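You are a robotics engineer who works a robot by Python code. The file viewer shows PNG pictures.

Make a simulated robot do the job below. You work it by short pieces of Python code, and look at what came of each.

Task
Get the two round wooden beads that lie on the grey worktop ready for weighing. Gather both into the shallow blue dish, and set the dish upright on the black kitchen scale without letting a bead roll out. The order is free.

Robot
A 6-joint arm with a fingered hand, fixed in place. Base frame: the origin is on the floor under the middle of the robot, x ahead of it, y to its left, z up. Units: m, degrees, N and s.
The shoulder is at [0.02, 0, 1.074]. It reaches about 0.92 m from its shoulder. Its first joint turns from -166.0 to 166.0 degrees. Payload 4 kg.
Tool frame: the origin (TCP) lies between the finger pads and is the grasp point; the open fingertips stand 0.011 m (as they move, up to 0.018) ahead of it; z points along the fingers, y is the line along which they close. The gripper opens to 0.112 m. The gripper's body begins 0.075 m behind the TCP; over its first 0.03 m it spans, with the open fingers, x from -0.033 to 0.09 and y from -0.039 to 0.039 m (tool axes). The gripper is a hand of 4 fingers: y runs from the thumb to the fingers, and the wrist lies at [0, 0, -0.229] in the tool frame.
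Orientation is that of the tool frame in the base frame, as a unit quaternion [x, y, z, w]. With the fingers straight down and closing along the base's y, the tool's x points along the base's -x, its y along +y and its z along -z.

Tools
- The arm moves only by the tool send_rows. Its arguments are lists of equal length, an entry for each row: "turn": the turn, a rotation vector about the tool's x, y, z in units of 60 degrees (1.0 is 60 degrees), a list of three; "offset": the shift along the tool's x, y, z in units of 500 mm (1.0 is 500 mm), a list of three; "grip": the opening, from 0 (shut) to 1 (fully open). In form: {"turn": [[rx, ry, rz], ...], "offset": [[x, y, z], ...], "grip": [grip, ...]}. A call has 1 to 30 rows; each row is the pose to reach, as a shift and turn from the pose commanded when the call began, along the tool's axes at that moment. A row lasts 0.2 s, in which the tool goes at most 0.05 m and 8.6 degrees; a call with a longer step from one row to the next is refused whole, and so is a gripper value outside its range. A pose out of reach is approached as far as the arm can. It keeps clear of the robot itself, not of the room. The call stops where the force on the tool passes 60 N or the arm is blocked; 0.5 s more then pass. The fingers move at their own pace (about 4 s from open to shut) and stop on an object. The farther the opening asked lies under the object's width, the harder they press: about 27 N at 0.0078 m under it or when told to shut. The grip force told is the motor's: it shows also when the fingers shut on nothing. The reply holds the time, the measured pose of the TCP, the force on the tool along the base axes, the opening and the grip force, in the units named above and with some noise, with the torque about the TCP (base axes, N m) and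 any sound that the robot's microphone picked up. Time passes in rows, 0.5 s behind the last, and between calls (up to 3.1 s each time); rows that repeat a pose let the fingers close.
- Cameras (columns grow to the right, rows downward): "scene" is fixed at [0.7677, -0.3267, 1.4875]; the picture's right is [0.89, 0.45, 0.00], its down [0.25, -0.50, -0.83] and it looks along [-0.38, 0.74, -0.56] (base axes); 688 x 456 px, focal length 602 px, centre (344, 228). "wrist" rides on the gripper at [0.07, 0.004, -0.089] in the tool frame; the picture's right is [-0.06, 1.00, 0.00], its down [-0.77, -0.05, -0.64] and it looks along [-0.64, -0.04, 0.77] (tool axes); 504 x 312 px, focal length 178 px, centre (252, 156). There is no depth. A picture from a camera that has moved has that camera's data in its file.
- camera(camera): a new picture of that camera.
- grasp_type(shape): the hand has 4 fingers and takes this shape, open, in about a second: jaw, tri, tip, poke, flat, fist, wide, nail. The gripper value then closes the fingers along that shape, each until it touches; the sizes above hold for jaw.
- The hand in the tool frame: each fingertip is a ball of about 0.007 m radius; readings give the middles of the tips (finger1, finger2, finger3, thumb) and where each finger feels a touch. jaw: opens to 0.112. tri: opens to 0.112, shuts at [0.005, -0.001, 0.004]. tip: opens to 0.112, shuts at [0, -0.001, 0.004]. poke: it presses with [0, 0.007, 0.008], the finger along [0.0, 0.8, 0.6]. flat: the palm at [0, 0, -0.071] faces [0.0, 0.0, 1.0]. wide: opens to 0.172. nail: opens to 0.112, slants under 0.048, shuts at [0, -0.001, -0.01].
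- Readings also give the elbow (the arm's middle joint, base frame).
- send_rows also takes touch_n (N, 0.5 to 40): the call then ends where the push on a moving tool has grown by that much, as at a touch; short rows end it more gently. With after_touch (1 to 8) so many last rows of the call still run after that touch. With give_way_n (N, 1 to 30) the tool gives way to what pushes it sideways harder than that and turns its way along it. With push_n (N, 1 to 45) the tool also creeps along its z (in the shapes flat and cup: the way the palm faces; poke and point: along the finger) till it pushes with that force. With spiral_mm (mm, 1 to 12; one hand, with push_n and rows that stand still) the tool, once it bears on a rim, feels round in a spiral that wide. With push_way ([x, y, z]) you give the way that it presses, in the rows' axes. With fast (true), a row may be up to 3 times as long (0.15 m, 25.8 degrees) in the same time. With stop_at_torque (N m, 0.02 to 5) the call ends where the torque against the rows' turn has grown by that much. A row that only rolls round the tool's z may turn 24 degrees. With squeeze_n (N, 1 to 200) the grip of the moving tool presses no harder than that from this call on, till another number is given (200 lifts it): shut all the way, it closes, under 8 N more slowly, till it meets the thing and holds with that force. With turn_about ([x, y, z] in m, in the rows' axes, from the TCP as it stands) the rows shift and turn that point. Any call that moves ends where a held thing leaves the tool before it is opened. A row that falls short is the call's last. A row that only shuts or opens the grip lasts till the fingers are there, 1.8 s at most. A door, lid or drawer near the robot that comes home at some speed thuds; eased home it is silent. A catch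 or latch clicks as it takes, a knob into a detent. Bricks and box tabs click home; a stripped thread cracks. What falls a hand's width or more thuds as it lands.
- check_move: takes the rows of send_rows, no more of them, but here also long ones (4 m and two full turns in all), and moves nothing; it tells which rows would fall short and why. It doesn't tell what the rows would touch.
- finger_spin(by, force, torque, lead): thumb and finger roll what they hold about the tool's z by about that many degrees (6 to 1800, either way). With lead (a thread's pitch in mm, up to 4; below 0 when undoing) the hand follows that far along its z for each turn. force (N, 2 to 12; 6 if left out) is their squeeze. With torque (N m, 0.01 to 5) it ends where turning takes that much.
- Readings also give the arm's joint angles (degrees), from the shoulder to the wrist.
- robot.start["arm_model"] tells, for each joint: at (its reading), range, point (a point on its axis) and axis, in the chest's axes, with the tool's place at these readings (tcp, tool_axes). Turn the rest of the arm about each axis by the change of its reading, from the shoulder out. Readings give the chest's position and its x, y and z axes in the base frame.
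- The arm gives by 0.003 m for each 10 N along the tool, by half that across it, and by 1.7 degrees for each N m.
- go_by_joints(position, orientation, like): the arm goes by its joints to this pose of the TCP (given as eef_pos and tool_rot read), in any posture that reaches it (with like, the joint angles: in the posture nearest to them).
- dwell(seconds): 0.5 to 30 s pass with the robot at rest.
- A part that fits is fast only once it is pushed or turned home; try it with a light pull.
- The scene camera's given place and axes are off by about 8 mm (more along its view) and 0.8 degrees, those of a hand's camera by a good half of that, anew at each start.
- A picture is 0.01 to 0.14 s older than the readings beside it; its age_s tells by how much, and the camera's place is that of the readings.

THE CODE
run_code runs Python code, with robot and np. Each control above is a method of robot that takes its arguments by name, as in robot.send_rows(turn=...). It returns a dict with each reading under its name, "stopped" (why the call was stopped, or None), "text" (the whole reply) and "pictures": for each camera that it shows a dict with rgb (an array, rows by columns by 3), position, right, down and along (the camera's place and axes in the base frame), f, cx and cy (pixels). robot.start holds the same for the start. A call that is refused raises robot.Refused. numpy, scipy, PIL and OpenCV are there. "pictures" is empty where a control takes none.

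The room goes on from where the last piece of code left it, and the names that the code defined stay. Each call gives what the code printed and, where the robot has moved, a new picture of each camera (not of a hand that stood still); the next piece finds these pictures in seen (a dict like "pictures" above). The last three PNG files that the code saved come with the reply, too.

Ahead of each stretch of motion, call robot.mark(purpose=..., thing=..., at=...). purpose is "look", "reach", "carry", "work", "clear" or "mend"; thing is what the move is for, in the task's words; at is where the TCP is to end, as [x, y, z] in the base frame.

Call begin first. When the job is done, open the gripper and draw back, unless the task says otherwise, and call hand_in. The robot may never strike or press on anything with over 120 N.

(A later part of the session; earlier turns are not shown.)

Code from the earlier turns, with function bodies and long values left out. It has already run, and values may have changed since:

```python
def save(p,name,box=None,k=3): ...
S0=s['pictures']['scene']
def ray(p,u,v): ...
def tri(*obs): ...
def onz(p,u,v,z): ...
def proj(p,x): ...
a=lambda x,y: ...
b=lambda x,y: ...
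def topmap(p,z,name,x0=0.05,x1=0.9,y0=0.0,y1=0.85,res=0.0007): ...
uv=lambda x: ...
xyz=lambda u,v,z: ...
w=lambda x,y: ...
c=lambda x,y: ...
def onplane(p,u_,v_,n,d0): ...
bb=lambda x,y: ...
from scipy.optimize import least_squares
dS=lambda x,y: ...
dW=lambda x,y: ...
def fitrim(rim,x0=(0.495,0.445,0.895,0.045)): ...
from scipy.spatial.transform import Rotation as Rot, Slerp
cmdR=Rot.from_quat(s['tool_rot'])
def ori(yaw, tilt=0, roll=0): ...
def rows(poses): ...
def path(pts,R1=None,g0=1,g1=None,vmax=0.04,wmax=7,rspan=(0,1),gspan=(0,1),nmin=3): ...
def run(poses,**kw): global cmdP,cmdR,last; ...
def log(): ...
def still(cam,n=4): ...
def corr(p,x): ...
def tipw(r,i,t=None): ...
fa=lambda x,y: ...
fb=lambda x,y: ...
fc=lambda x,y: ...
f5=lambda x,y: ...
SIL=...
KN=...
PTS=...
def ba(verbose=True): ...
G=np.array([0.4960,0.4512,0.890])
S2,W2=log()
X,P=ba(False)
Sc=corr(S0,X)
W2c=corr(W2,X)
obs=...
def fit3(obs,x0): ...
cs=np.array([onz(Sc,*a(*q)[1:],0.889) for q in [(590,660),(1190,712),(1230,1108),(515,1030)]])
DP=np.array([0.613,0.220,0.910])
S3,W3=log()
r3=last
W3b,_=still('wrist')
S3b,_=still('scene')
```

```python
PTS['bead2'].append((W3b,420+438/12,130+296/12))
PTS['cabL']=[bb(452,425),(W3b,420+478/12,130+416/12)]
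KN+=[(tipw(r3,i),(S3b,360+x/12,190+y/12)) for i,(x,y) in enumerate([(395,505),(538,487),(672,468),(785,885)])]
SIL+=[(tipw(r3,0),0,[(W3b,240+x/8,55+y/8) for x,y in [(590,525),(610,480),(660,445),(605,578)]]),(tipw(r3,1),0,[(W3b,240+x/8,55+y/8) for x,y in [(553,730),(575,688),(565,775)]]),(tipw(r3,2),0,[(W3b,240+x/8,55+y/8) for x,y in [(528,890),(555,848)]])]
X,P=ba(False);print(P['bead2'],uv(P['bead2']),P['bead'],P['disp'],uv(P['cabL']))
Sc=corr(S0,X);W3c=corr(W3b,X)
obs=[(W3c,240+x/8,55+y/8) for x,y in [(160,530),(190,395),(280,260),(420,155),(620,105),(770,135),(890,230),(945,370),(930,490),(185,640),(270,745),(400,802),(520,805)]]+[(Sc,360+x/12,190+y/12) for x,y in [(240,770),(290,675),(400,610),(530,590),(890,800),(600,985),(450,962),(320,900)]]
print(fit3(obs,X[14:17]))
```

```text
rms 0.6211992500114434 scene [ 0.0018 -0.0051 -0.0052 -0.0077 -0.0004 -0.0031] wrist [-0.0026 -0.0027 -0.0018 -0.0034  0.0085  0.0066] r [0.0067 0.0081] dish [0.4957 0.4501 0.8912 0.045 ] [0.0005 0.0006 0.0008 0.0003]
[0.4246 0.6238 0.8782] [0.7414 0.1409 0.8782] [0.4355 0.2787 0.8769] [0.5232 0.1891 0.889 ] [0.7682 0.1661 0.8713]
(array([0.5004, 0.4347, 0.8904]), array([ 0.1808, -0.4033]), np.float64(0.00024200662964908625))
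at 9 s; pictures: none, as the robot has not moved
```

```python
G=np.array([0.5002,0.4340,0.8840])
robot.mark(purpose='mend',thing='shallow blue dish',at=G.tolist())
run(path([G+[0,0,0.065],G+[0,0,0.04],G],g0=0.8,g1=1,gspan=(0,0.2),vmax=0.014));
if not last['stopped']: run([(G,cmdR,0.0)],squeeze_n=12);
```

```text
t: 11.7
eef_pos: [0.5004, 0.433, 0.8827]
tool_rot: [-0.354, 0.935, 0.001, 0.001]
wrist_force: [0.7, 0.0, 0.1]
moment: [-0.02, -0.03, -0.02]
finger_gap: 0.1118
grip_force: 0.1
shape: jaw
fingertips: [[0.0192, 0.0625, 0.0043], [0.0, 0.0625, 0.0053], [-0.0189, 0.0631, 0.0047], [0.0, -0.0638, 0.004]]
joint angles: [-42.0, 62.5, 0.0, 55.4, -0.1, 61.8, -89.2]
elbow: [0.289, 0.2418, 1.2214]
joints allow a turn about the tool's z of: [260.0, -80.0]
chest position: [0.0009, 0.0003, 1.0739]
chest axes: [[1.0, 0.0, 0.0], [0.0, 1.0, 0.0], [0.0, 0.0, 1.0]]
cmd [0.5002 0.434  0.884 ]
t: 14.4
eef_pos: [0.5005, 0.4331, 0.8828]
tool_rot: [-0.354, 0.935, 0.001, 0.001]
wrist_force: [0.2, 0.8, -0.1]
mean force: [-0.11, 0.06, 0.04]
moment: [-0.03, 0.01, 0.04]
finger_gap: 0.0745
grip_force: 11.8
shape: jaw
fingertips: [[0.0186, 0.0412, 0.0036], [-0.0004, 0.0458, 0.0043], [-0.019, 0.0431, 0.0042], [0.0006, -0.0465, 0.0031]]
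touch: [[0.0187, 0.0369, 0.002], [0.001, 0.0429, -0.0003], [-0.0166, 0.0393, 0.0035], [-0.0009, -0.0435, -0.0102]]
joint angles: [-42.0, 62.5, 0.0, 55.4, -0.1, 61.8, -89.2]
elbow: [0.289, 0.2418, 1.2214]
joints allow a turn about the tool's z of: [260.0, -80.0]
chest position: [0.0009, 0.0003, 1.0739]
chest axes: [[1.0, 0.0, 0.0], [0.0, 1.0, 0.0], [0.0, 0.0, 1.0]]
cmd [0.5002 0.434  0.884 ]
at 14 s; pictures: scene, wrist
```

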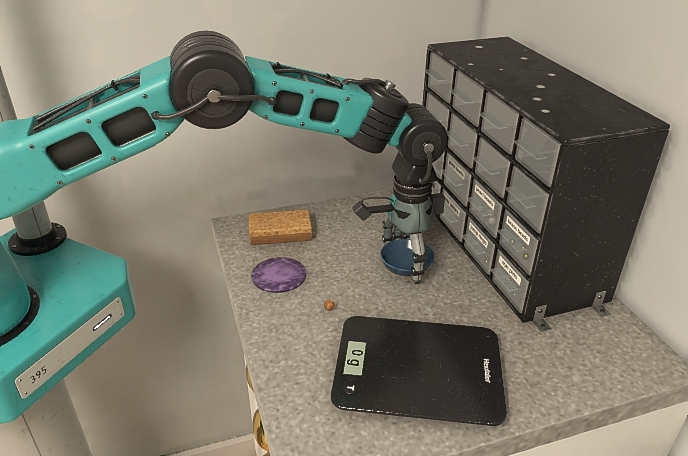

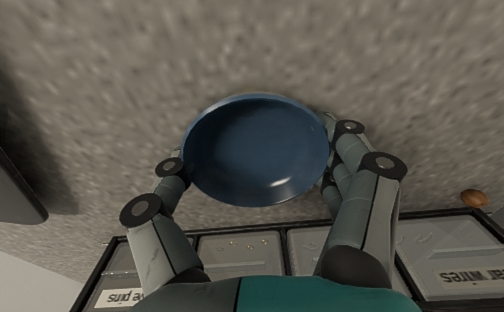

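```python
S4,W4=log();r4=last
save(W4,'a.png',(130,60,400,230),5)
save(S4,'b.png',(360,200,460,300),12)
save(W4,'c.png',(440,170,504,230),12)
```

```text
at 14 s; pictures: a.png, b.png, c.png
```

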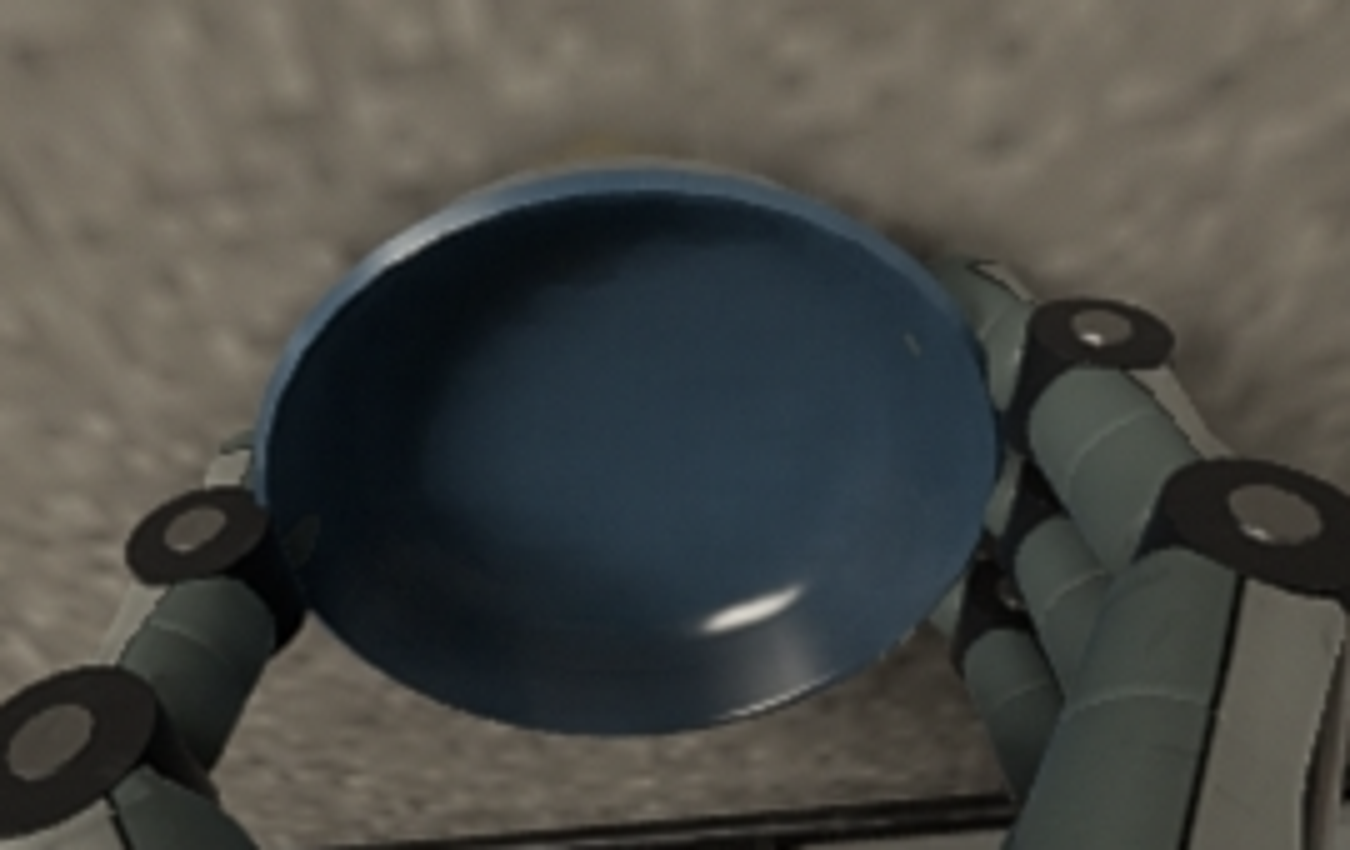

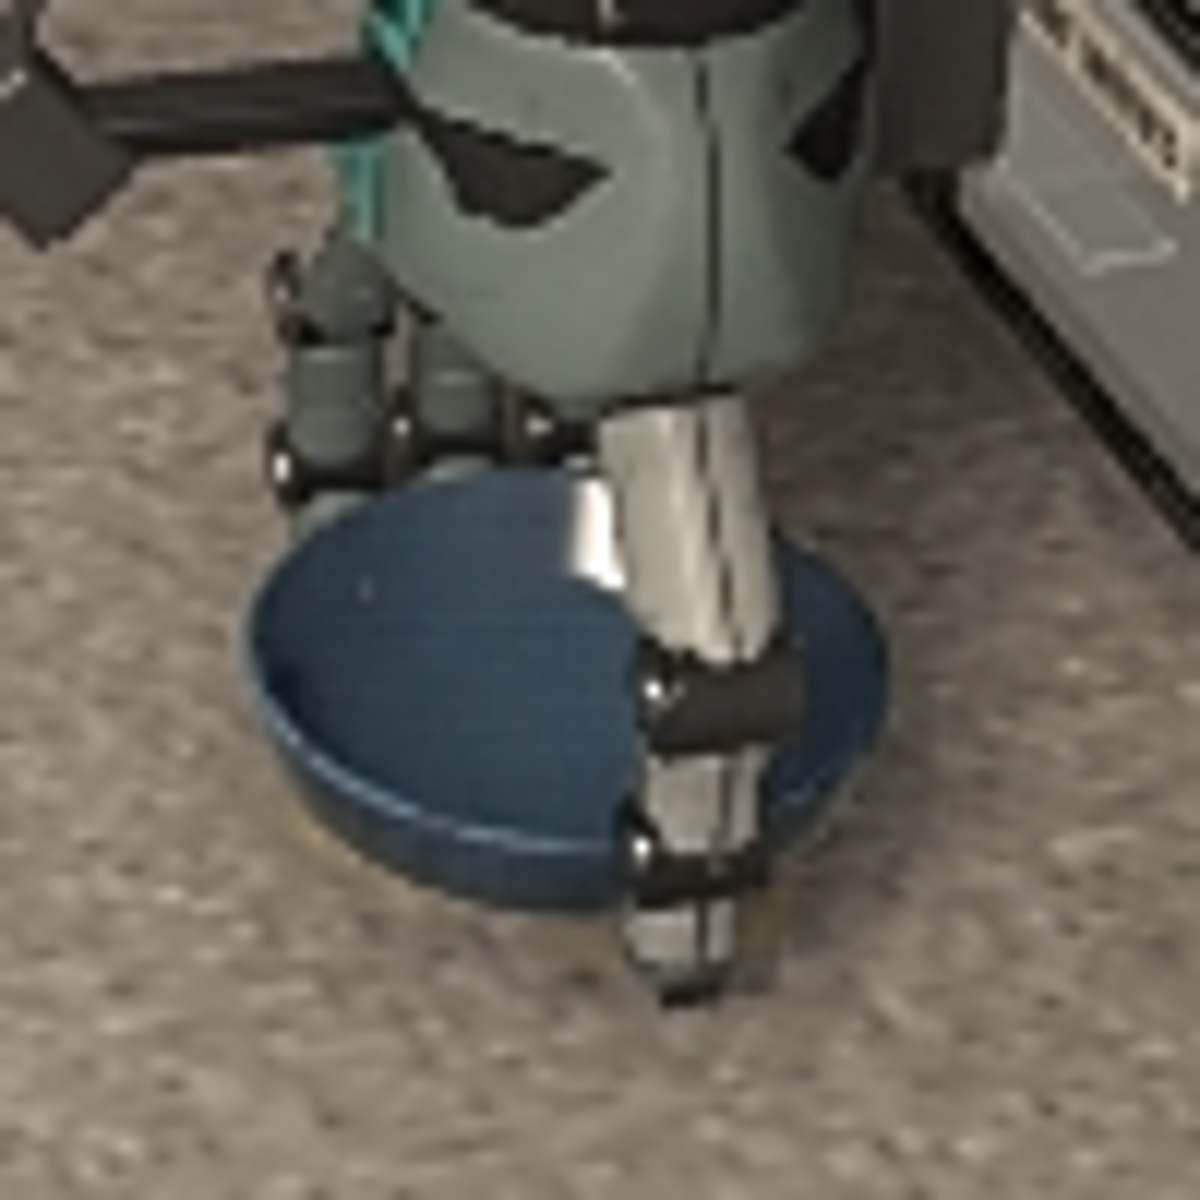

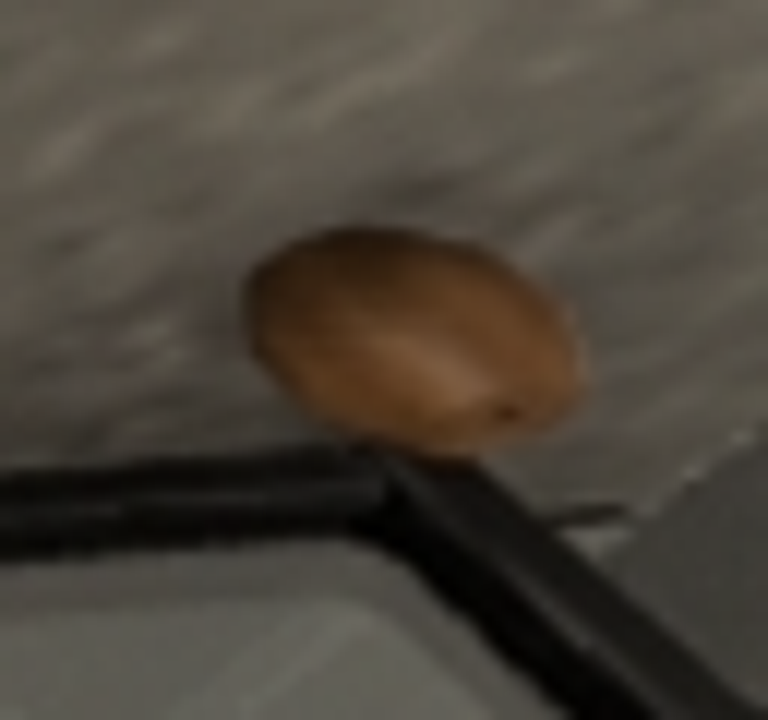

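```python
PTS['bead2'].append((W4,440+415/12,170+342/12))
DP=np.array([0.613,0.220,0.903])
robot.mark(purpose='carry',thing='shallow blue dish',at=DP.tolist())
run(path([G+[-0.002,-0.002,0.06],DP+[0,0,0.05],DP+[0,0,0.012]],ori(25),g0=0,vmax=0.026,rspan=(0.2,0.9)));
```

```text
t: 18.0
eef_pos: [0.6117, 0.2202, 0.9151]
tool_rot: [-0.218, 0.976, 0.002, -0.001]
wrist_force: [0.1, 0.0, -1.0]
moment: [-0.02, -0.01, -0.02]
finger_gap: 0.0738
grip_force: 11.9
shape: jaw
fingertips: [[0.0186, 0.0412, 0.0036], [-0.0004, 0.0458, 0.0043], [-0.019, 0.0431, 0.0042], [0.0006, -0.0465, 0.0031]]
touch: [[0.0177, 0.0372, 0.0026], [0.0008, 0.042, 0.0006], [-0.0175, 0.0389, 0.0027], [-0.0011, -0.0432, -0.0098]]
joint angles: [-20.3, 57.6, 0.0, 60.1, -0.4, 62.3, -94.6]
elbow: [0.3469, 0.1201, 1.2486]
joints allow a turn about the tool's z of: [260.0, -70.0]
chest position: [0.0009, 0.0003, 1.0739]
chest axes: [[1.0, 0.0, 0.0], [0.0, 1.0, 0.0], [0.0, 0.0, 1.0]]
cmd [0.613 0.22  0.915]
at 18 s; pictures: scene, wrist
```

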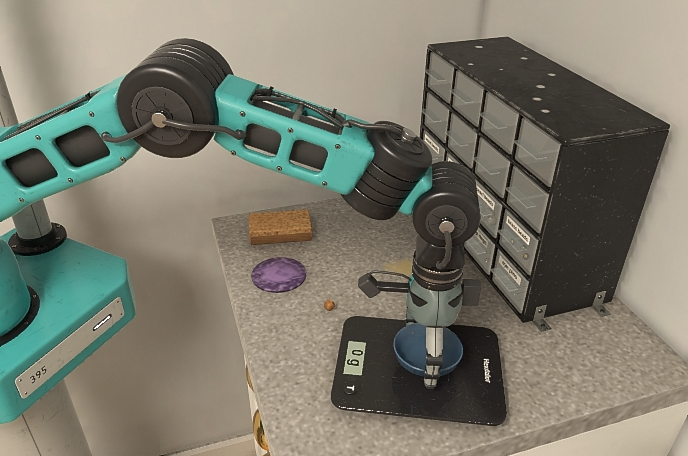

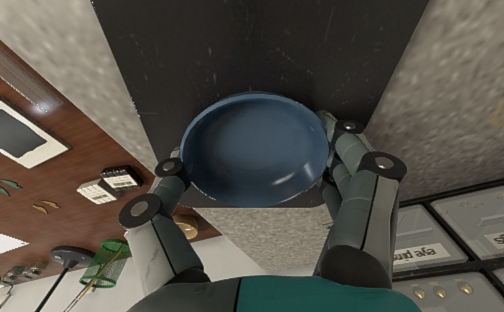

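```python
S5,W5=log();r5=last
run([(DP+[0,0,0.012-0.002*i],cmdR,0) for i in range(1,11)],touch_n=2);
```

```text
t: 20.4
eef_pos: [0.6107, 0.2196, 0.8997]
tool_rot: [-0.218, 0.976, 0.002, 0.0]
wrist_force: [0.0, -0.1, 0.8]
moment: [0.04, 0.01, -0.04]
finger_gap: 0.0734
grip_force: 12.2
shape: jaw
fingertips: [[0.0186, 0.0412, 0.0036], [-0.0004, 0.0458, 0.0043], [-0.0178, 0.0422, 0.0038], [-0.0002, -0.0473, 0.0014]]
touch: [[0.0182, 0.0369, 0.0027], [0.0008, 0.041, 0.0029], [-0.0164, 0.0389, 0.0028], [-0.0015, -0.0431, -0.0112]]
joint angles: [-20.2, 58.7, 0.0, 60.6, -0.5, 60.8, -94.6]
elbow: [0.351, 0.1199, 1.2414]
joints allow a turn about the tool's z of: [260.0, -70.0]
chest position: [0.0009, 0.0003, 1.0739]
chest axes: [[1.0, 0.0, 0.0], [0.0, 1.0, 0.0], [0.0, 0.0, 1.0]]
stopped in row 10: the force on the tool changed by as much as was asked; the commanded pose now lies on the row's line, as far along as the tool got
cmd [0.6107 0.2196 0.8997]
at 20 s; pictures: scene, wrist
```

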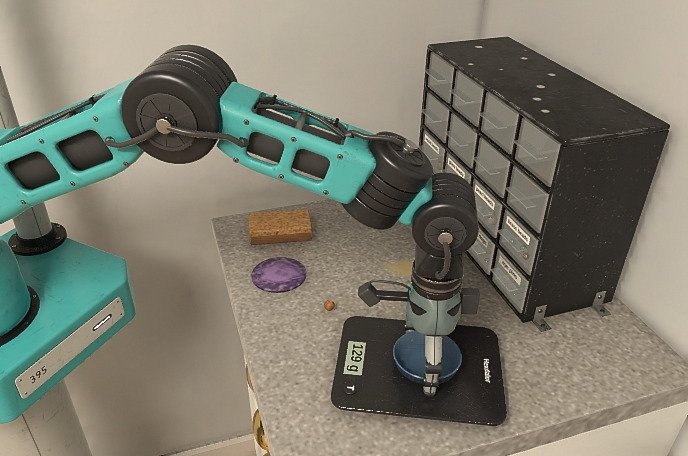

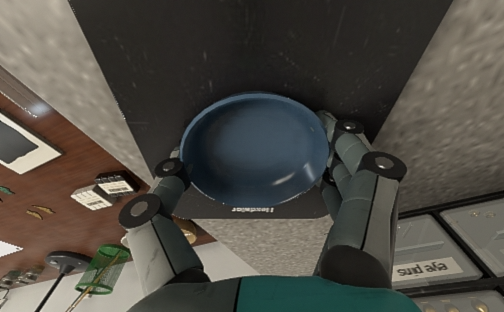

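```python
S6,W6=log();r6=last
cmdP=np.array([0.613,0.220,0.8997]);cmdR=ori(25)
up=np.array([0.600,0.224,0.952])
robot.mark(purpose='clear',thing='shallow blue dish',at=up.tolist())
run([(cmdP,cmdR,0.97)]+path([cmdP+[0,0,0.04],up],g0=0.97,g1=1,vmax=0.018));
if not last['stopped']:
    B1=np.array([0.4355,0.2787,0.877])
    robot.mark(purpose='reach',thing='near wooden bead',at=(B1+[0,0,0.004]).tolist())
    print(robot.grasp_type(shape='tip')['text'])
    run(path([B1+[0.005,0,0.085],B1+[0,0,0.04]],g0=0.6,g1=0.32,gspan=(0,0.3),vmax=0.024));
```

```text
t: 23.3
eef_pos: [0.599, 0.2237, 0.9513]
tool_rot: [-0.218, 0.976, 0.002, 0.0]
wrist_force: [0.2, 0.0, 0.1]
moment: [0.0, 0.03, 0.0]
finger_gap: 0.1111
grip_force: 0.0
shape: jaw
fingertips: [[0.0194, 0.0612, 0.0041], [-0.0003, 0.0624, 0.0041], [-0.0192, 0.0621, 0.0039], [0.0004, -0.0645, 0.0037]]
joint angles: [-21.0, 53.2, 0.0, 62.4, -0.4, 64.3, -93.9]
elbow: [0.3268, 0.119, 1.2771]
joints allow a turn about the tool's z of: [260.0, -70.0]
chest position: [0.0009, 0.0003, 1.0739]
chest axes: [[1.0, 0.0, 0.0], [0.0, 1.0, 0.0], [0.0, 0.0, 1.0]]
cmd [0.6   0.224 0.952]
t: 24.2
eef_pos: [0.599, 0.2237, 0.9511]
tool_rot: [-0.218, 0.976, 0.002, 0.0]
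wrist_force: [-0.5, 0.0, 0.2]
moment: [0.0, 0.0, 0.01]
finger_gap: 0.1108
grip_force: 0.1
shape: tip
fingertips: [[0.0188, 0.0838, -0.008], [-0.0003, 0.0624, 0.0041], [-0.0193, 0.0828, -0.0074], [0.0004, -0.0645, 0.0037]]
joint angles: [-21.0, 53.3, 0.0, 62.4, -0.4, 64.4, -93.9]
elbow: [0.332, 0.121, 1.2765]
chest position: [0.0009, 0.0003, 1.0739]
chest axes: [[1.0, 0.0, 0.0], [0.0, 1.0, 0.0], [0.0, 0.0, 1.0]]
t: 27.1
eef_pos: [0.4336, 0.279, 0.9188]
tool_rot: [-0.218, 0.976, 0.002, -0.001]
wrist_force: [1.1, 0.9, -0.4]
moment: [-0.02, -0.01, 0.01]
finger_gap: 0.0366
grip_force: 0.1
shape: tip
fingertips: [[0.0192, 0.0862, -0.0095], [0.0001, 0.0253, 0.0041], [-0.019, 0.0842, -0.0084], [-0.0001, -0.0251, 0.0035]]
joint angles: [-33.8, 39.3, 0.0, 100.1, -0.2, 40.6, -81.2]
elbow: [0.2481, 0.1529, 1.3503]
joints allow a turn about the tool's z of: [250.0, -90.0]
chest position: [0.0009, 0.0003, 1.0739]
chest axes: [[1.0, 0.0, 0.0], [0.0, 1.0, 0.0], [0.0, 0.0, 1.0]]
cmd [0.4355 0.2787 0.917 ]
at 27 s; pictures: scene, wrist
```

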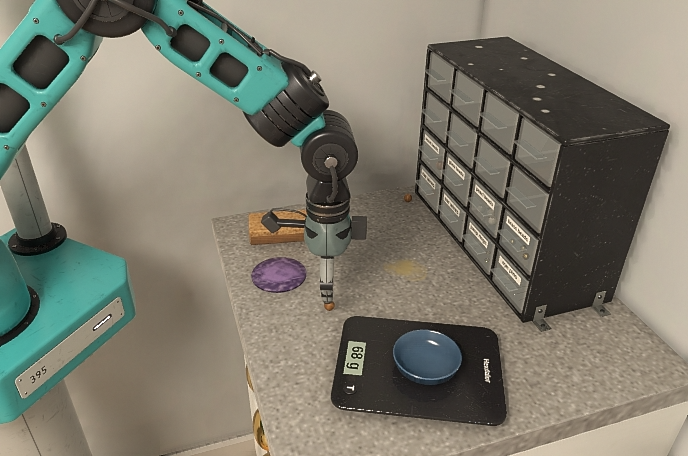

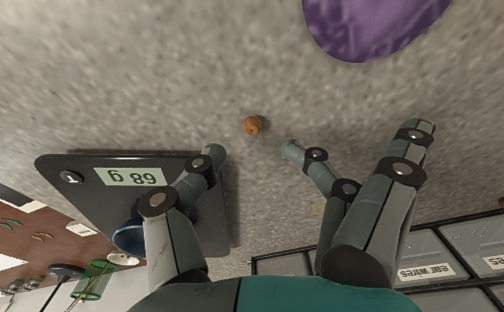

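```python
S7,W7=log();r7=last
W7,_=still('wrist');S7,_=still('scene')
save(W7,'a.png',(190,100,330,180),10)
save(S7,'b.png',(300,265,360,325),16)
save(W7,'c.png',None,3)
```

```text
at 27 s; pictures: a.png, b.png, c.png
```

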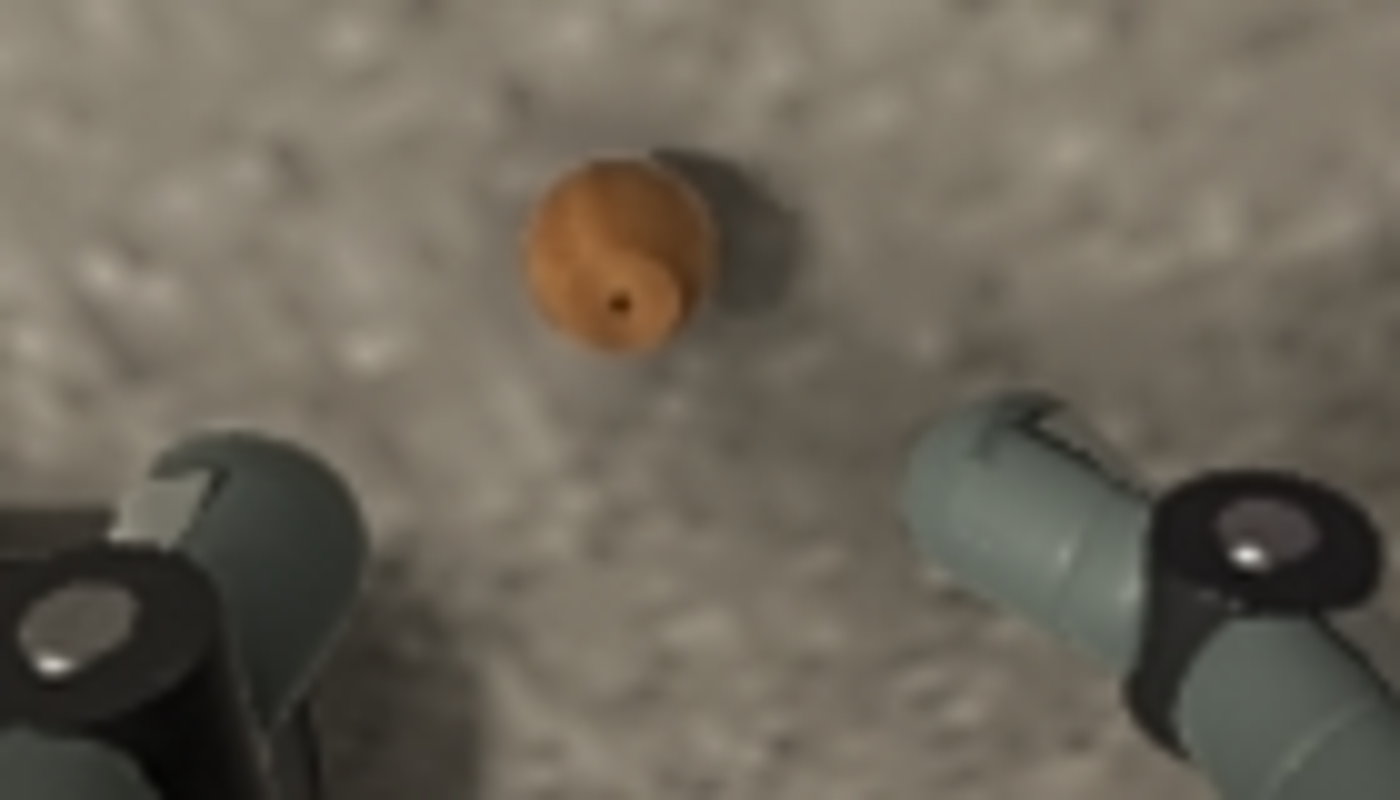

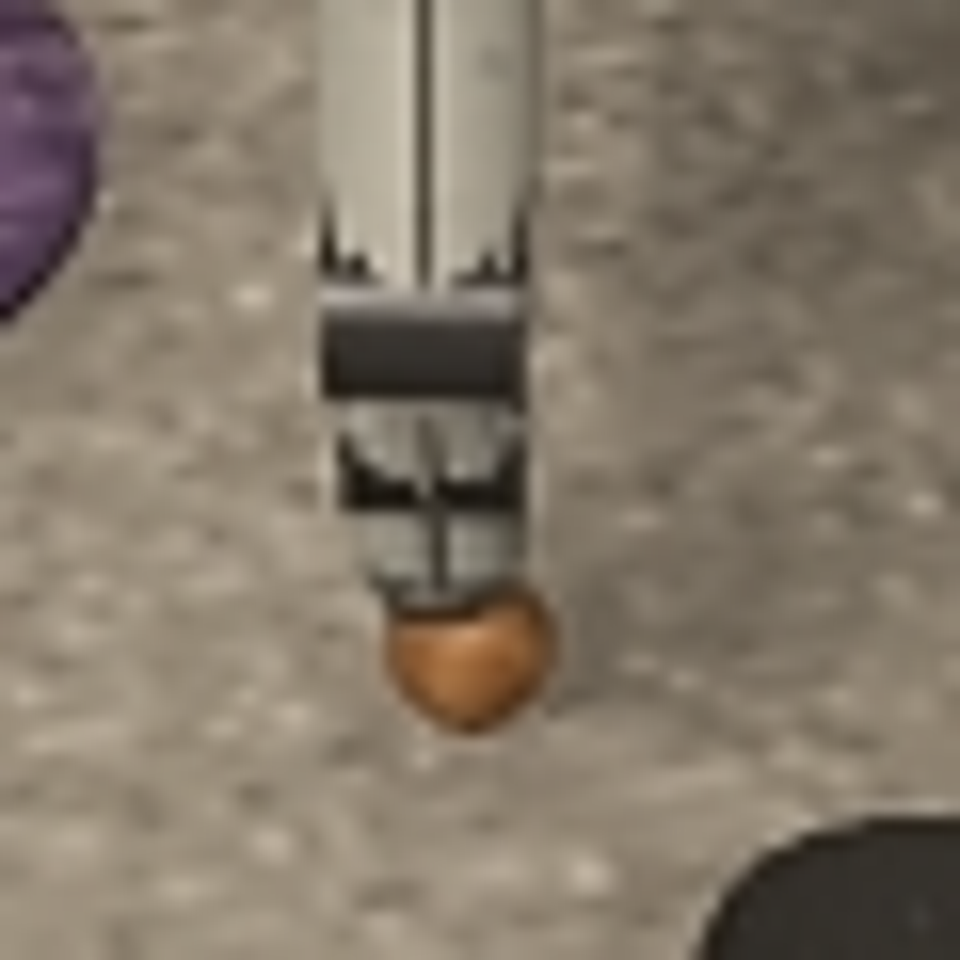

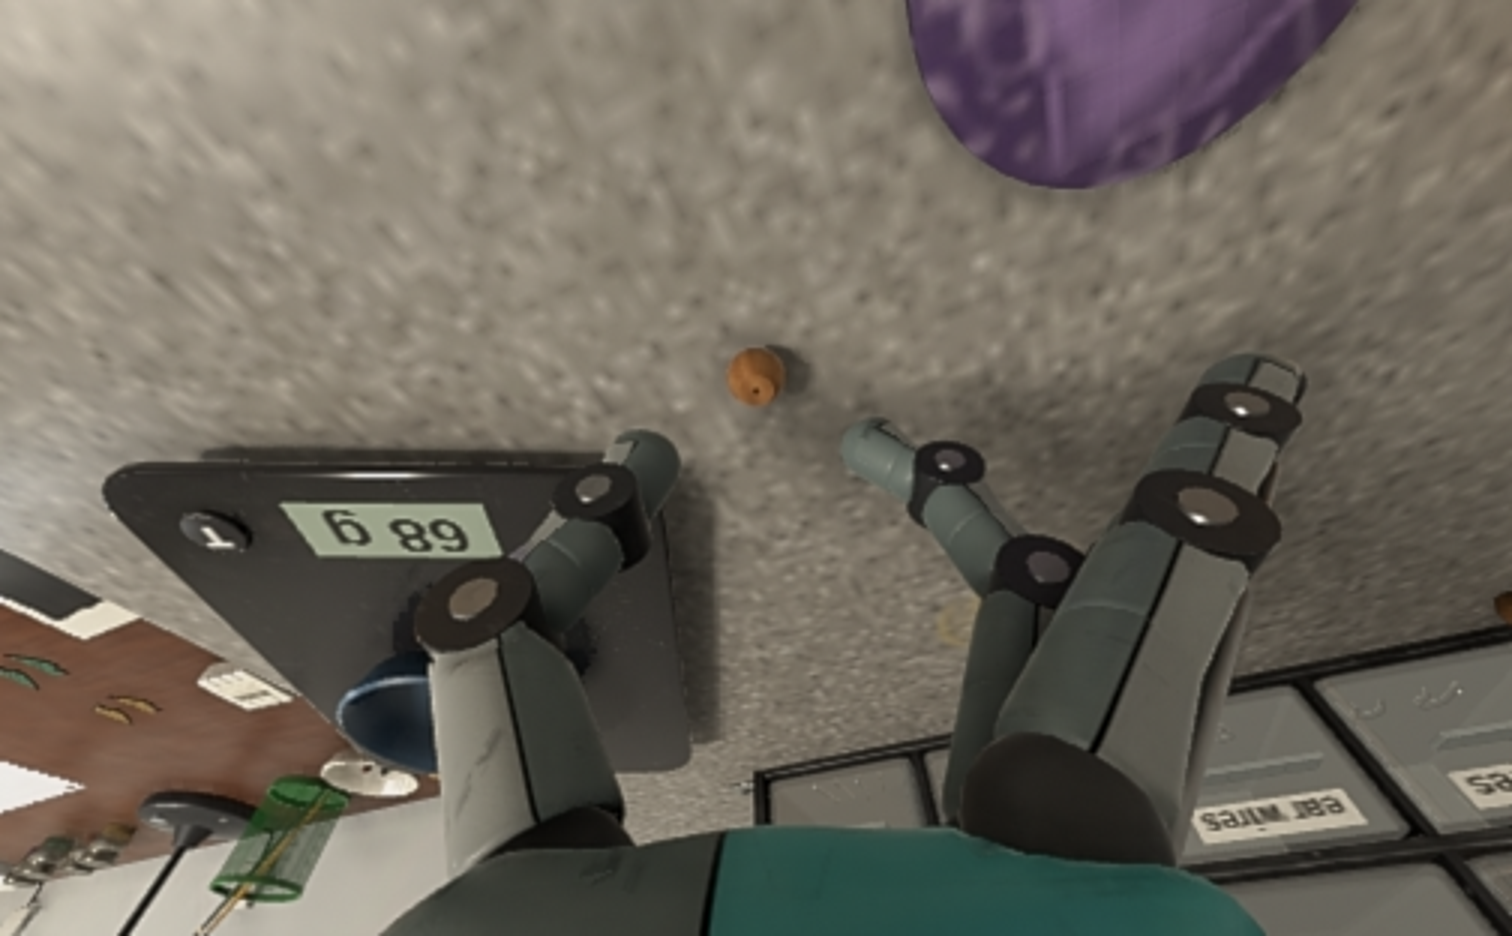

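```python
g=lambda x,y:(W7,190+x/10,100+y/10)
PTS['bead'].append(g(619,256));PTS['cab'].append((W7,754/3,772/3));PTS['T'].append((W7,214/3,534/3))
PTS['d1']=[a(573,895),(W7,279/3,503/3)];PTS['d2']=[a(647,901),(W7,316/3,556/3)];PTS['d3']=[a(666,769),(W7,502/3,557/3)];PTS['d4']=[a(594,764),(W7,481/3,504/3)]
SIL+=[(tipw(r7,1),0,[g(*q) for q in [(903,490),(925,432),(990,393),(925,548)]]),(tipw(r7,3),1,[g(*q) for q in [(160,458),(235,430),(320,462),(366,540),(352,595)]])]
KN+=[(tipw(r7,3),(S7,300+443/16,265+535/16))]
X,P=ba()
Rm=Rot.from_quat(r7['tool_rot']);print('bead in tool',Rm.inv().apply(P['bead']-r7['eef_pos']))
W7c=corr(W7,X);print('diam',19/178.1*((P['bead']-W7c['position'])@W7c['along']))
print('cmd err in tool',Rm.inv().apply(np.array(r7['eef_pos'])-cmdP))
```

```text
rms 0.738723667563181 scene [ 0.0012 -0.008  -0.0056 -0.0104  0.0002 -0.0032] wrist [-0.0018 -0.0027 -0.0014 -0.0038  0.0071  0.0041] r [0.0065 0.0078] dish [0.4956 0.4507 0.8909 0.0451] [0.0005 0.0006 0.0008 0.0003]
bead [0.436  0.2788 0.8776] [0.0007 0.0007 0.0012] [[0.2, -0.1], [0.1, 0.3], [-0.1, -0.2]]
coaster [0.323  0.3122 0.8716] [0.0012 0.0015 0.0015] [[-0.1, 0.1], [0.1, 0.1]]
corner [0.1213 0.3981 0.8697] [0.0011 0.0013 0.0015] [[-0.1, 0.0], [0.1, 0.1]]
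cab [0.7084 0.3854 0.8714] [0.0011 0.0009 0.0011] [[0.2, -0.2], [-0.4, 0.1], [0.0, -0.8], [0.2, 0.3]]
disp [0.5231 0.1894 0.8894] [0.0012 0.0016 0.0019] [[0.0, -0.0], [-0.1, -0.1]]
T [0.5414 0.1392 0.8914] [0.0009 0.0008 0.0009] [[0.1, -0.0], [0.1, -0.7], [-0.1, 0.1]]
cork1 [0.2306 0.3644 0.8993] [0.002  0.003  0.0022] [[-0.6, 0.5], [2.4, 0.7]]
cork2 [0.3232 0.4235 0.8978] [0.0012 0.0015 0.0014] [[0.1, -0.1], [-0.1, -0.1]]
cork3 [0.2891 0.4706 0.8971] [0.0013 0.0016 0.0016] [[-0.2, 0.2], [0.3, 0.3]]
x1 [0.5671 0.527  0.9472] [0.001  0.0014 0.0013] [[-0.2, 2.0], [0.2, 0.4]]
x2 [0.7027 0.392  0.9477] [0.001  0.0009 0.001 ] [[0.0, -0.0], [-0.0, -0.0]]
br [0.6871 0.4171 0.9659] [0.001  0.0009 0.0009] [[-0.1, 0.2], [0.0, 0.1]]
x3 [0.4303 0.6524 0.9476] [0.0007 0.0038 0.0017] [[0.0, 0.1], [0.0, 0.0]]
bead2 [0.4243 0.6262 0.8764] [0.0007 0.0037 0.0019] [[0.1, -0.1], [-0.5, -0.2], [-0.4, 0.2], [1.9, -0.0]]
cabL [0.4252 0.6629 0.8694] [0.0016 0.0077 0.0045] [[-0.0, -0.2], [-0.1, -0.1]]
d1 [0.522  0.1582 0.889 ] [0.001  0.0008 0.0009] [[0.3, -0.1], [-0.1, -0.2]]
d2 [0.5447 0.166  0.8896] [0.0009 0.0008 0.0009] [[-0.1, 0.1], [0.0, 0.1]]
d3 [0.5243 0.2228 0.8892] [0.001  0.0007 0.001 ] [[-0.3, 0.2], [0.1, 0.2]]
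d4 [0.5011 0.2146 0.8889] [0.0009 0.0006 0.0009] [[0.2, -0.1], [-0.1, -0.1]]
bead in tool [-0.0021 -0.0013  0.0412]
diam 0.015778675380588768
cmd err in tool [ 0.0016  0.0011 -0.0018]
at 27 s; pictures: none, as the robot has not moved
```

```python
T=np.array([0.4374,0.2788,0.8835])
ps=path([T+[0,0,0.02],T],g0=0.32,g1=0.27,vmax=0.012)
run(ps,squeeze_n=5);
run([(T-[0,0,0.0012*i],cmdR,0.27) for i in range(1,7)],touch_n=1.2);
```

```text
t: 28.4
eef_pos: [0.4384, 0.2781, 0.8848]
tool_rot: [-0.218, 0.976, 0.002, -0.001]
wrist_force: [0.1, 0.0, -0.3]
moment: [0.0, 0.06, -0.04]
finger_gap: 0.03
grip_force: 0.0
shape: tip
fingertips: [[0.0193, 0.0854, -0.0091], [0.0007, 0.0208, 0.004], [-0.0192, 0.0818, -0.0058], [0.0002, -0.023, 0.0033]]
joint angles: [-33.6, 43.0, 0.0, 100.2, -0.2, 36.9, -81.5]
elbow: [0.2632, 0.1615, 1.3332]
joints allow a turn about the tool's z of: [250.0, -90.0]
chest position: [0.0009, 0.0003, 1.0739]
chest axes: [[1.0, 0.0, 0.0], [0.0, 1.0, 0.0], [0.0, 0.0, 1.0]]
cmd [0.4374 0.2788 0.8835]
t: 29.9
eef_pos: [0.4377, 0.2789, 0.8823]
tool_rot: [-0.218, 0.976, 0.002, 0.0]
wrist_force: [-0.5, 1.2, 0.9]
moment: [0.01, 0.04, -0.03]
finger_gap: 0.0303
grip_force: 0.0
shape: tip
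fingertips: [[0.0193, 0.0854, -0.0091], [0.0007, 0.0208, 0.004], [-0.0188, 0.0822, -0.0072], [0.0002, -0.023, 0.0033]]
joint angles: [-33.7, 43.3, 0.0, 100.4, -0.2, 36.3, -81.4]
elbow: [0.2643, 0.1646, 1.3315]
joints allow a turn about the tool's z of: [250.0, -90.0]
chest position: [0.0009, 0.0003, 1.0739]
chest axes: [[1.0, 0.0, 0.0], [0.0, 1.0, 0.0], [0.0, 0.0, 1.0]]
stopped in row 5: the force on the tool changed by as much as was asked; the commanded pose now lies on the row's line, as far along as the tool got
cmd [0.4377 0.2789 0.8823]
at 30 s; pictures: scene, wrist
```

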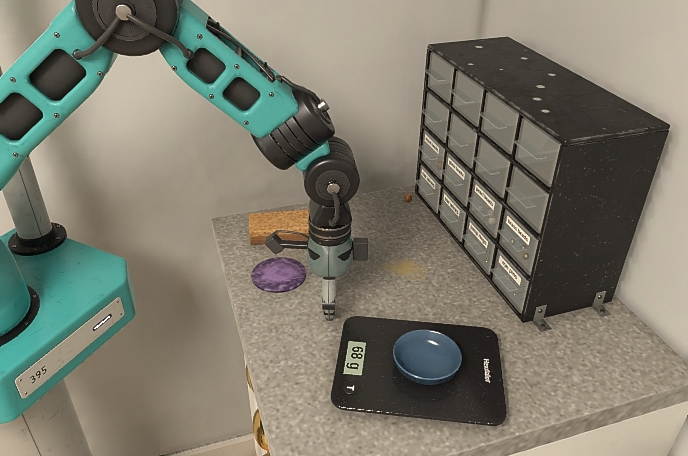

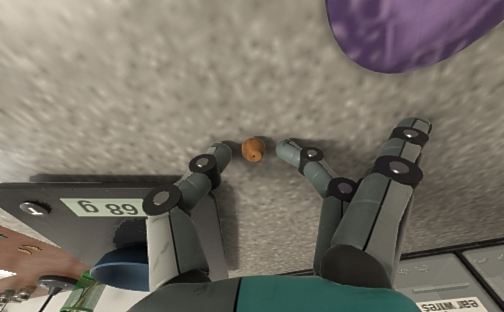

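```python
S8,W8=log();r8=last
W8,_=still('wrist');S8,_=still('scene')
save(W8,'a.png',(190,110,330,190),10)
save(S8,'b.png',(300,280,360,340),16)
Rm=Rot.from_quat(r8['tool_rot']);print('bead in tool',Rm.inv().apply(P['bead']-r8['eef_pos']))
W8c=corr(W8,X)
for q in (P['bead'],tipw(r8,1),tipw(r8,3)):print((proj(W8c,q)-[190,110])*10,(proj(corr(S8,X),q)-[300,280])*16)
```

```text
bead in tool [0.0016 0.0007 0.0047]
[650.0149 397.2722] [471.6399 402.5728]
[955.1584 398.8737] [492.0565 257.2812]
[298.4556 445.5311] [473.065  562.6174]
at 30 s; pictures: a.png, b.png
```

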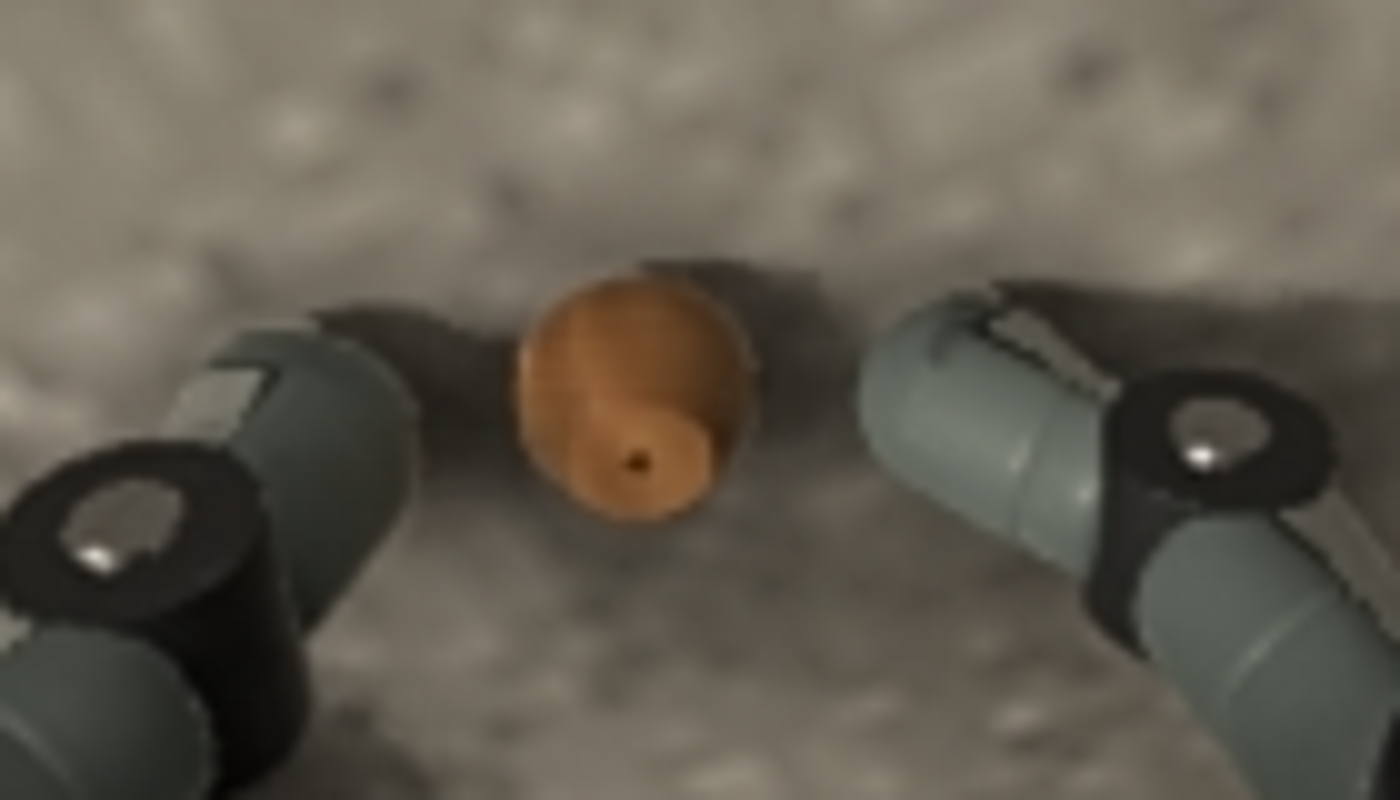

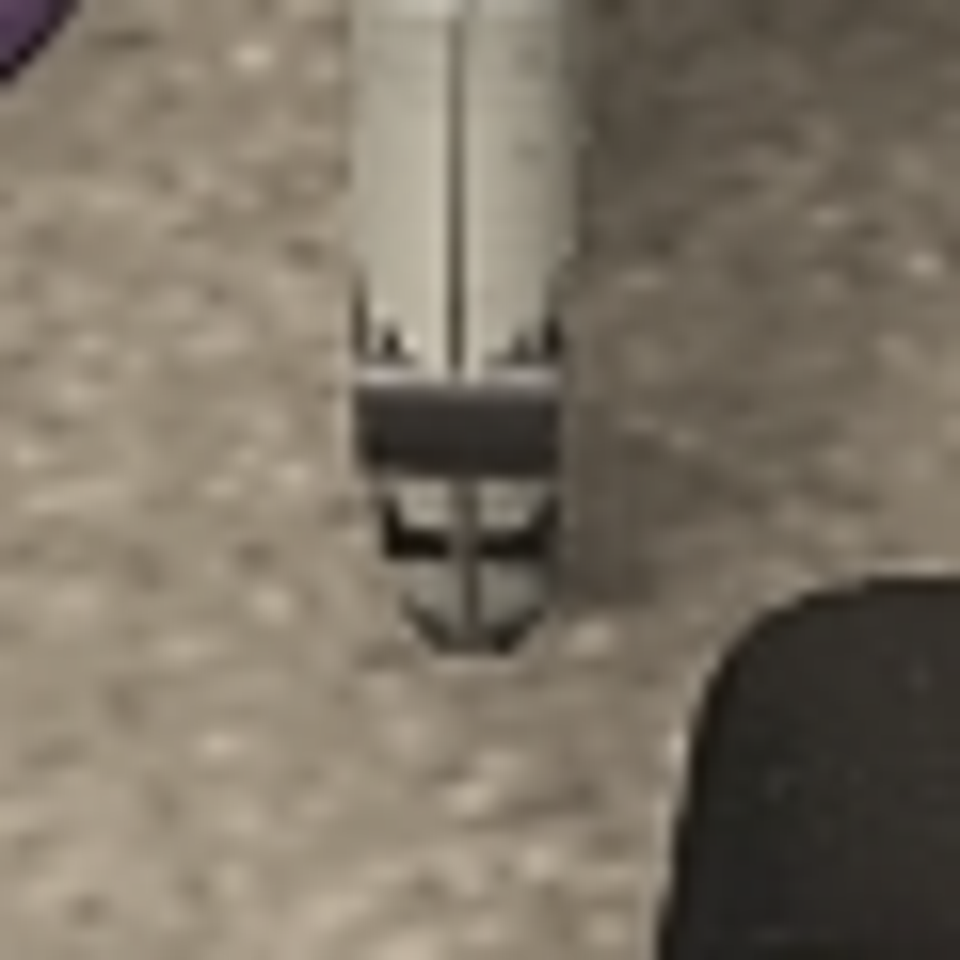

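```python
PTS['bead'].append((W8,190+636/10,110+395/10))
cmdP=np.array([0.4374,0.2788,0.8823]);cmdR=ori(25)
T=cmdP+cmdR.apply([0.0012,0,0.0003])
run([(T,cmdR,0.24),(T,cmdR,0.0)],squeeze_n=5);
```

```text
t: 30.8
eef_pos: [0.4356, 0.2792, 0.8807]
tool_rot: [-0.218, 0.976, 0.001, 0.0]
wrist_force: [-0.5, -0.2, -0.4]
moment: [-0.01, 0.0, -0.05]
finger_gap: 0.0219
grip_force: 5.7
shape: tip
fingertips: [[0.0186, 0.0768, -0.002], [0.0003, 0.0121, 0.0023], [-0.0187, 0.0779, -0.0039], [0.0002, -0.017, 0.0023]]
touch: [-, [0.0005, 0.0061, 0.0017], -, [-0.0003, -0.0121, 0.0044]]
joint angles: [-33.7, 43.3, 0.0, 100.7, -0.2, 36.1, -81.4]
elbow: [0.2643, 0.1646, 1.3315]
joints allow a turn about the tool's z of: [250.0, -90.0]
chest position: [0.0009, 0.0003, 1.0739]
chest axes: [[1.0, 0.0, 0.0], [0.0, 1.0, 0.0], [0.0, 0.0, 1.0]]
stopped in row 2: the held thing left the tool; the commanded pose is now the measured one
cmd [0.4356 0.2792 0.8807]
at 31 s; pictures: scene, wrist
```

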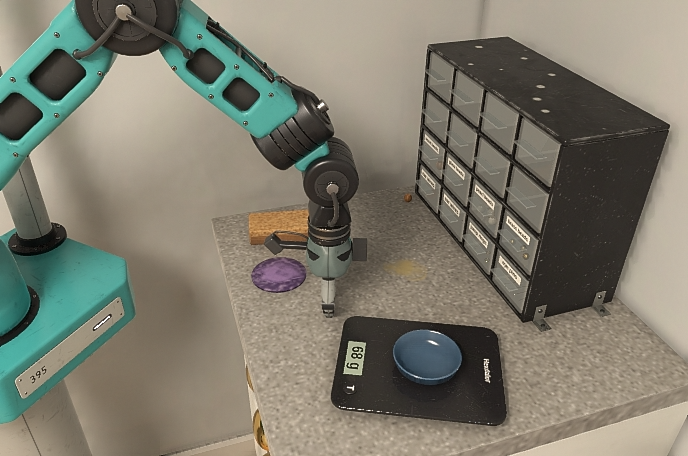

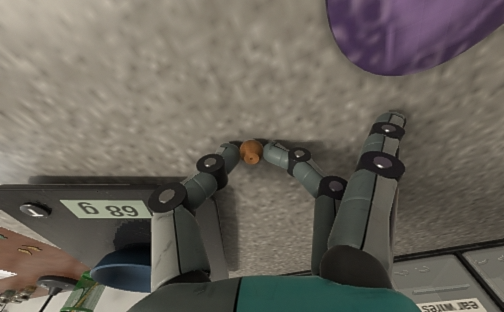

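```python
S9,W9=log();r9=last
W9b,_=still('wrist')
save(W9,'a.png',(190,110,330,190),10)
save(W9b,'b.png',(190,110,330,190),10)
```

```text
at 31 s; pictures: a.png, b.png
```

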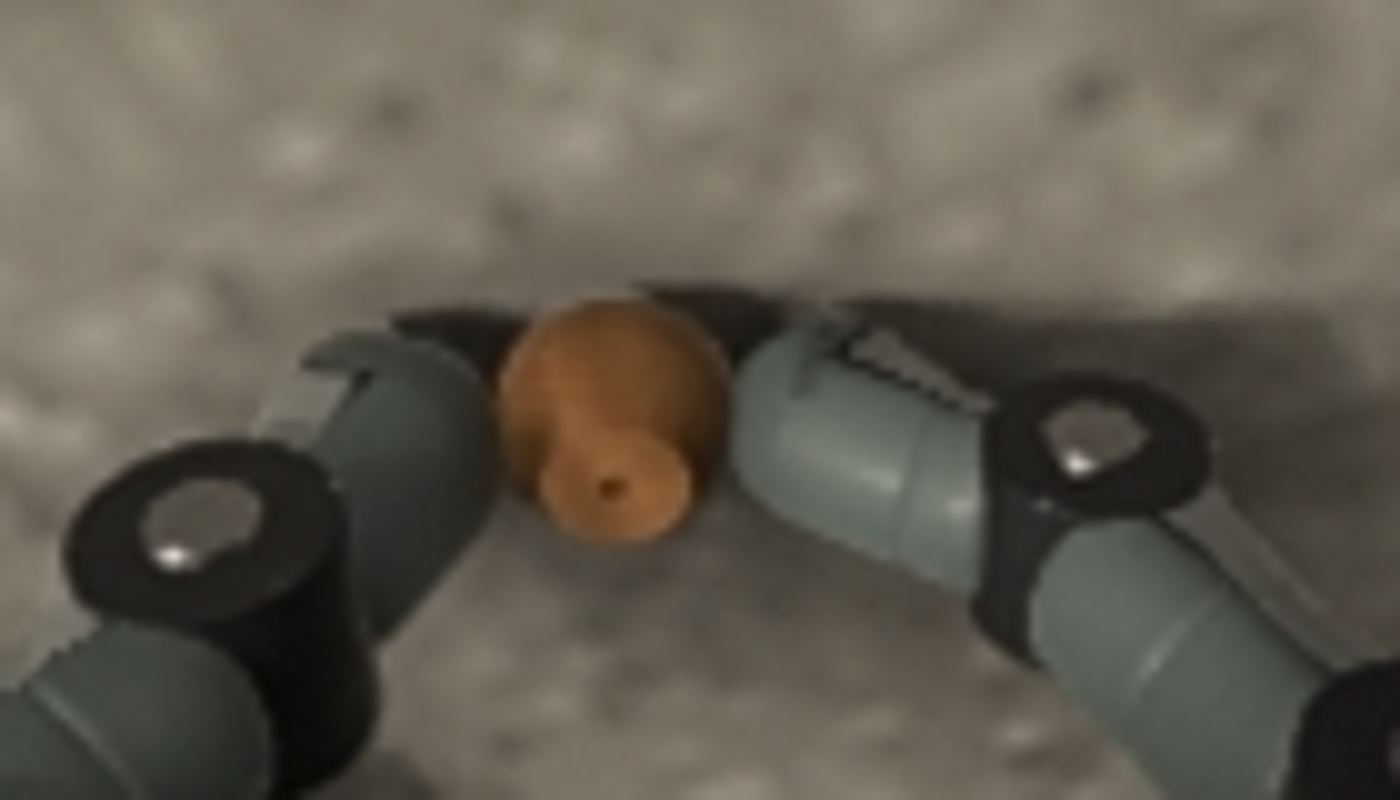

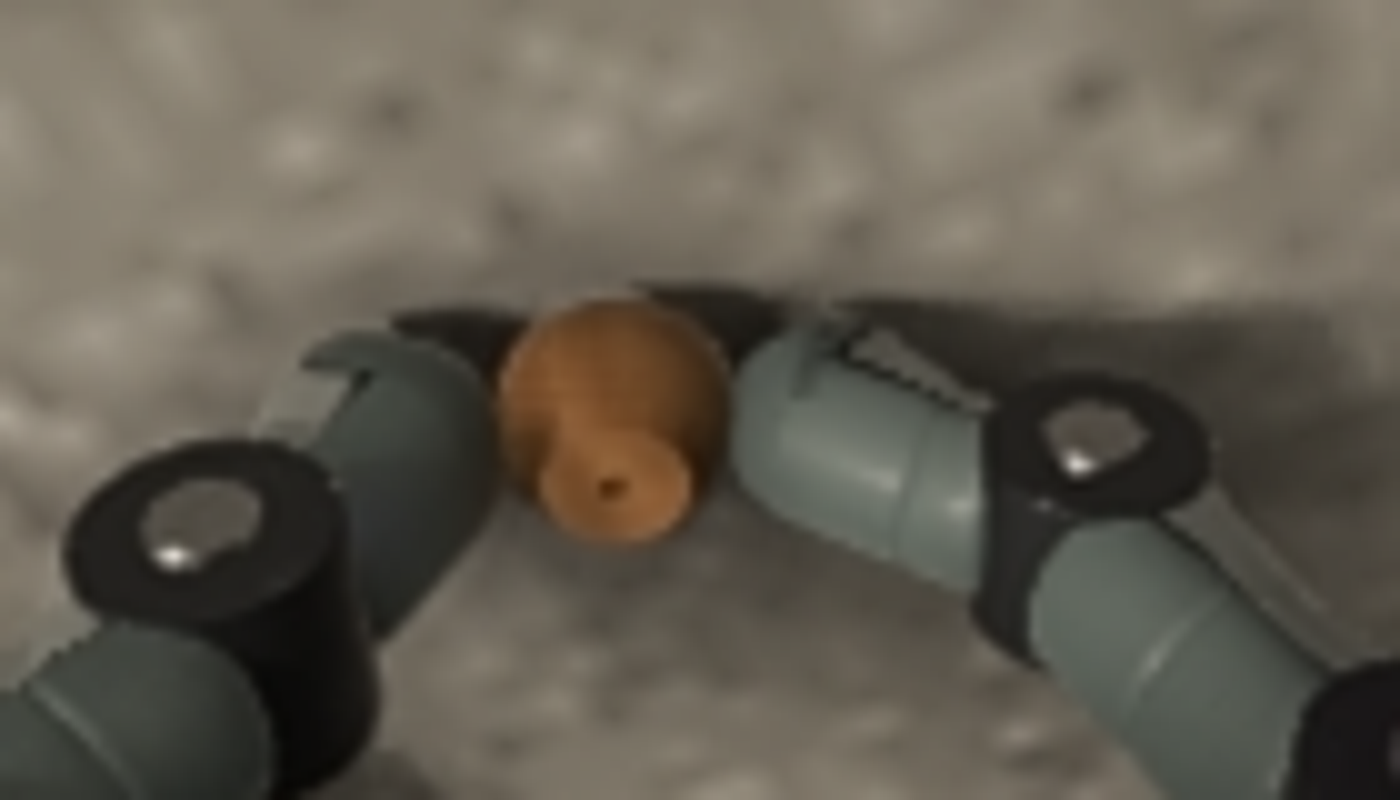

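```python
X,P=ba(False)
def intool(p,r,u_,v_,xt):
    R=Rot.from_quat(r['tool_rot']);e=np.array(r['eef_pos']);n=R.apply([1,0,0])
    return R.inv().apply(onplane(corr(p,X),u_,v_,n,n@e+xt)-e)
for nm,q,xt in [('f dip',(1095,437),0.008),('f dip out',(1212,455),0.008),('f nail',(990,400),0.003),('t dip',(202,520),0.009),('t dip out',(62,560),0.009),('hole',(611,487),0.0003),('ctr',(615,415),0.0003)]:
    print(nm,intool(W9b,r9,190+q[0]/10,110+q[1]/10,xt))
print('f pip',intool(W9b,r9,335,186,0.009),'t pip',intool(W9b,r9,166,196,0.01))
save(S7,'a.png',(380,315,480,400),12)
```

```text
rms 0.7420066202522405 scene [ 0.0011 -0.0082 -0.0058 -0.0107  0.0003 -0.0033] wrist [-0.0017 -0.0027 -0.0015 -0.0038  0.0065  0.0039] r [0.0065 0.0078] dish [0.4956 0.4507 0.8908 0.0451] [0.0005 0.0006 0.0008 0.0003]
f dip [ 0.008   0.026  -0.0109]
f dip out [ 0.008   0.0321 -0.013 ]
f nail [ 0.003   0.0221 -0.0008]
t dip [ 0.009  -0.0245 -0.0152]
t dip out [ 0.009  -0.0318 -0.0179]
hole [ 0.0003 -0.0022 -0.0042]
ctr [ 0.0003 -0.0019  0.0031]
f pip [ 0.009   0.0366 -0.0362] t pip [ 0.01   -0.0408 -0.0383]
at 31 s; pictures: a.png
```

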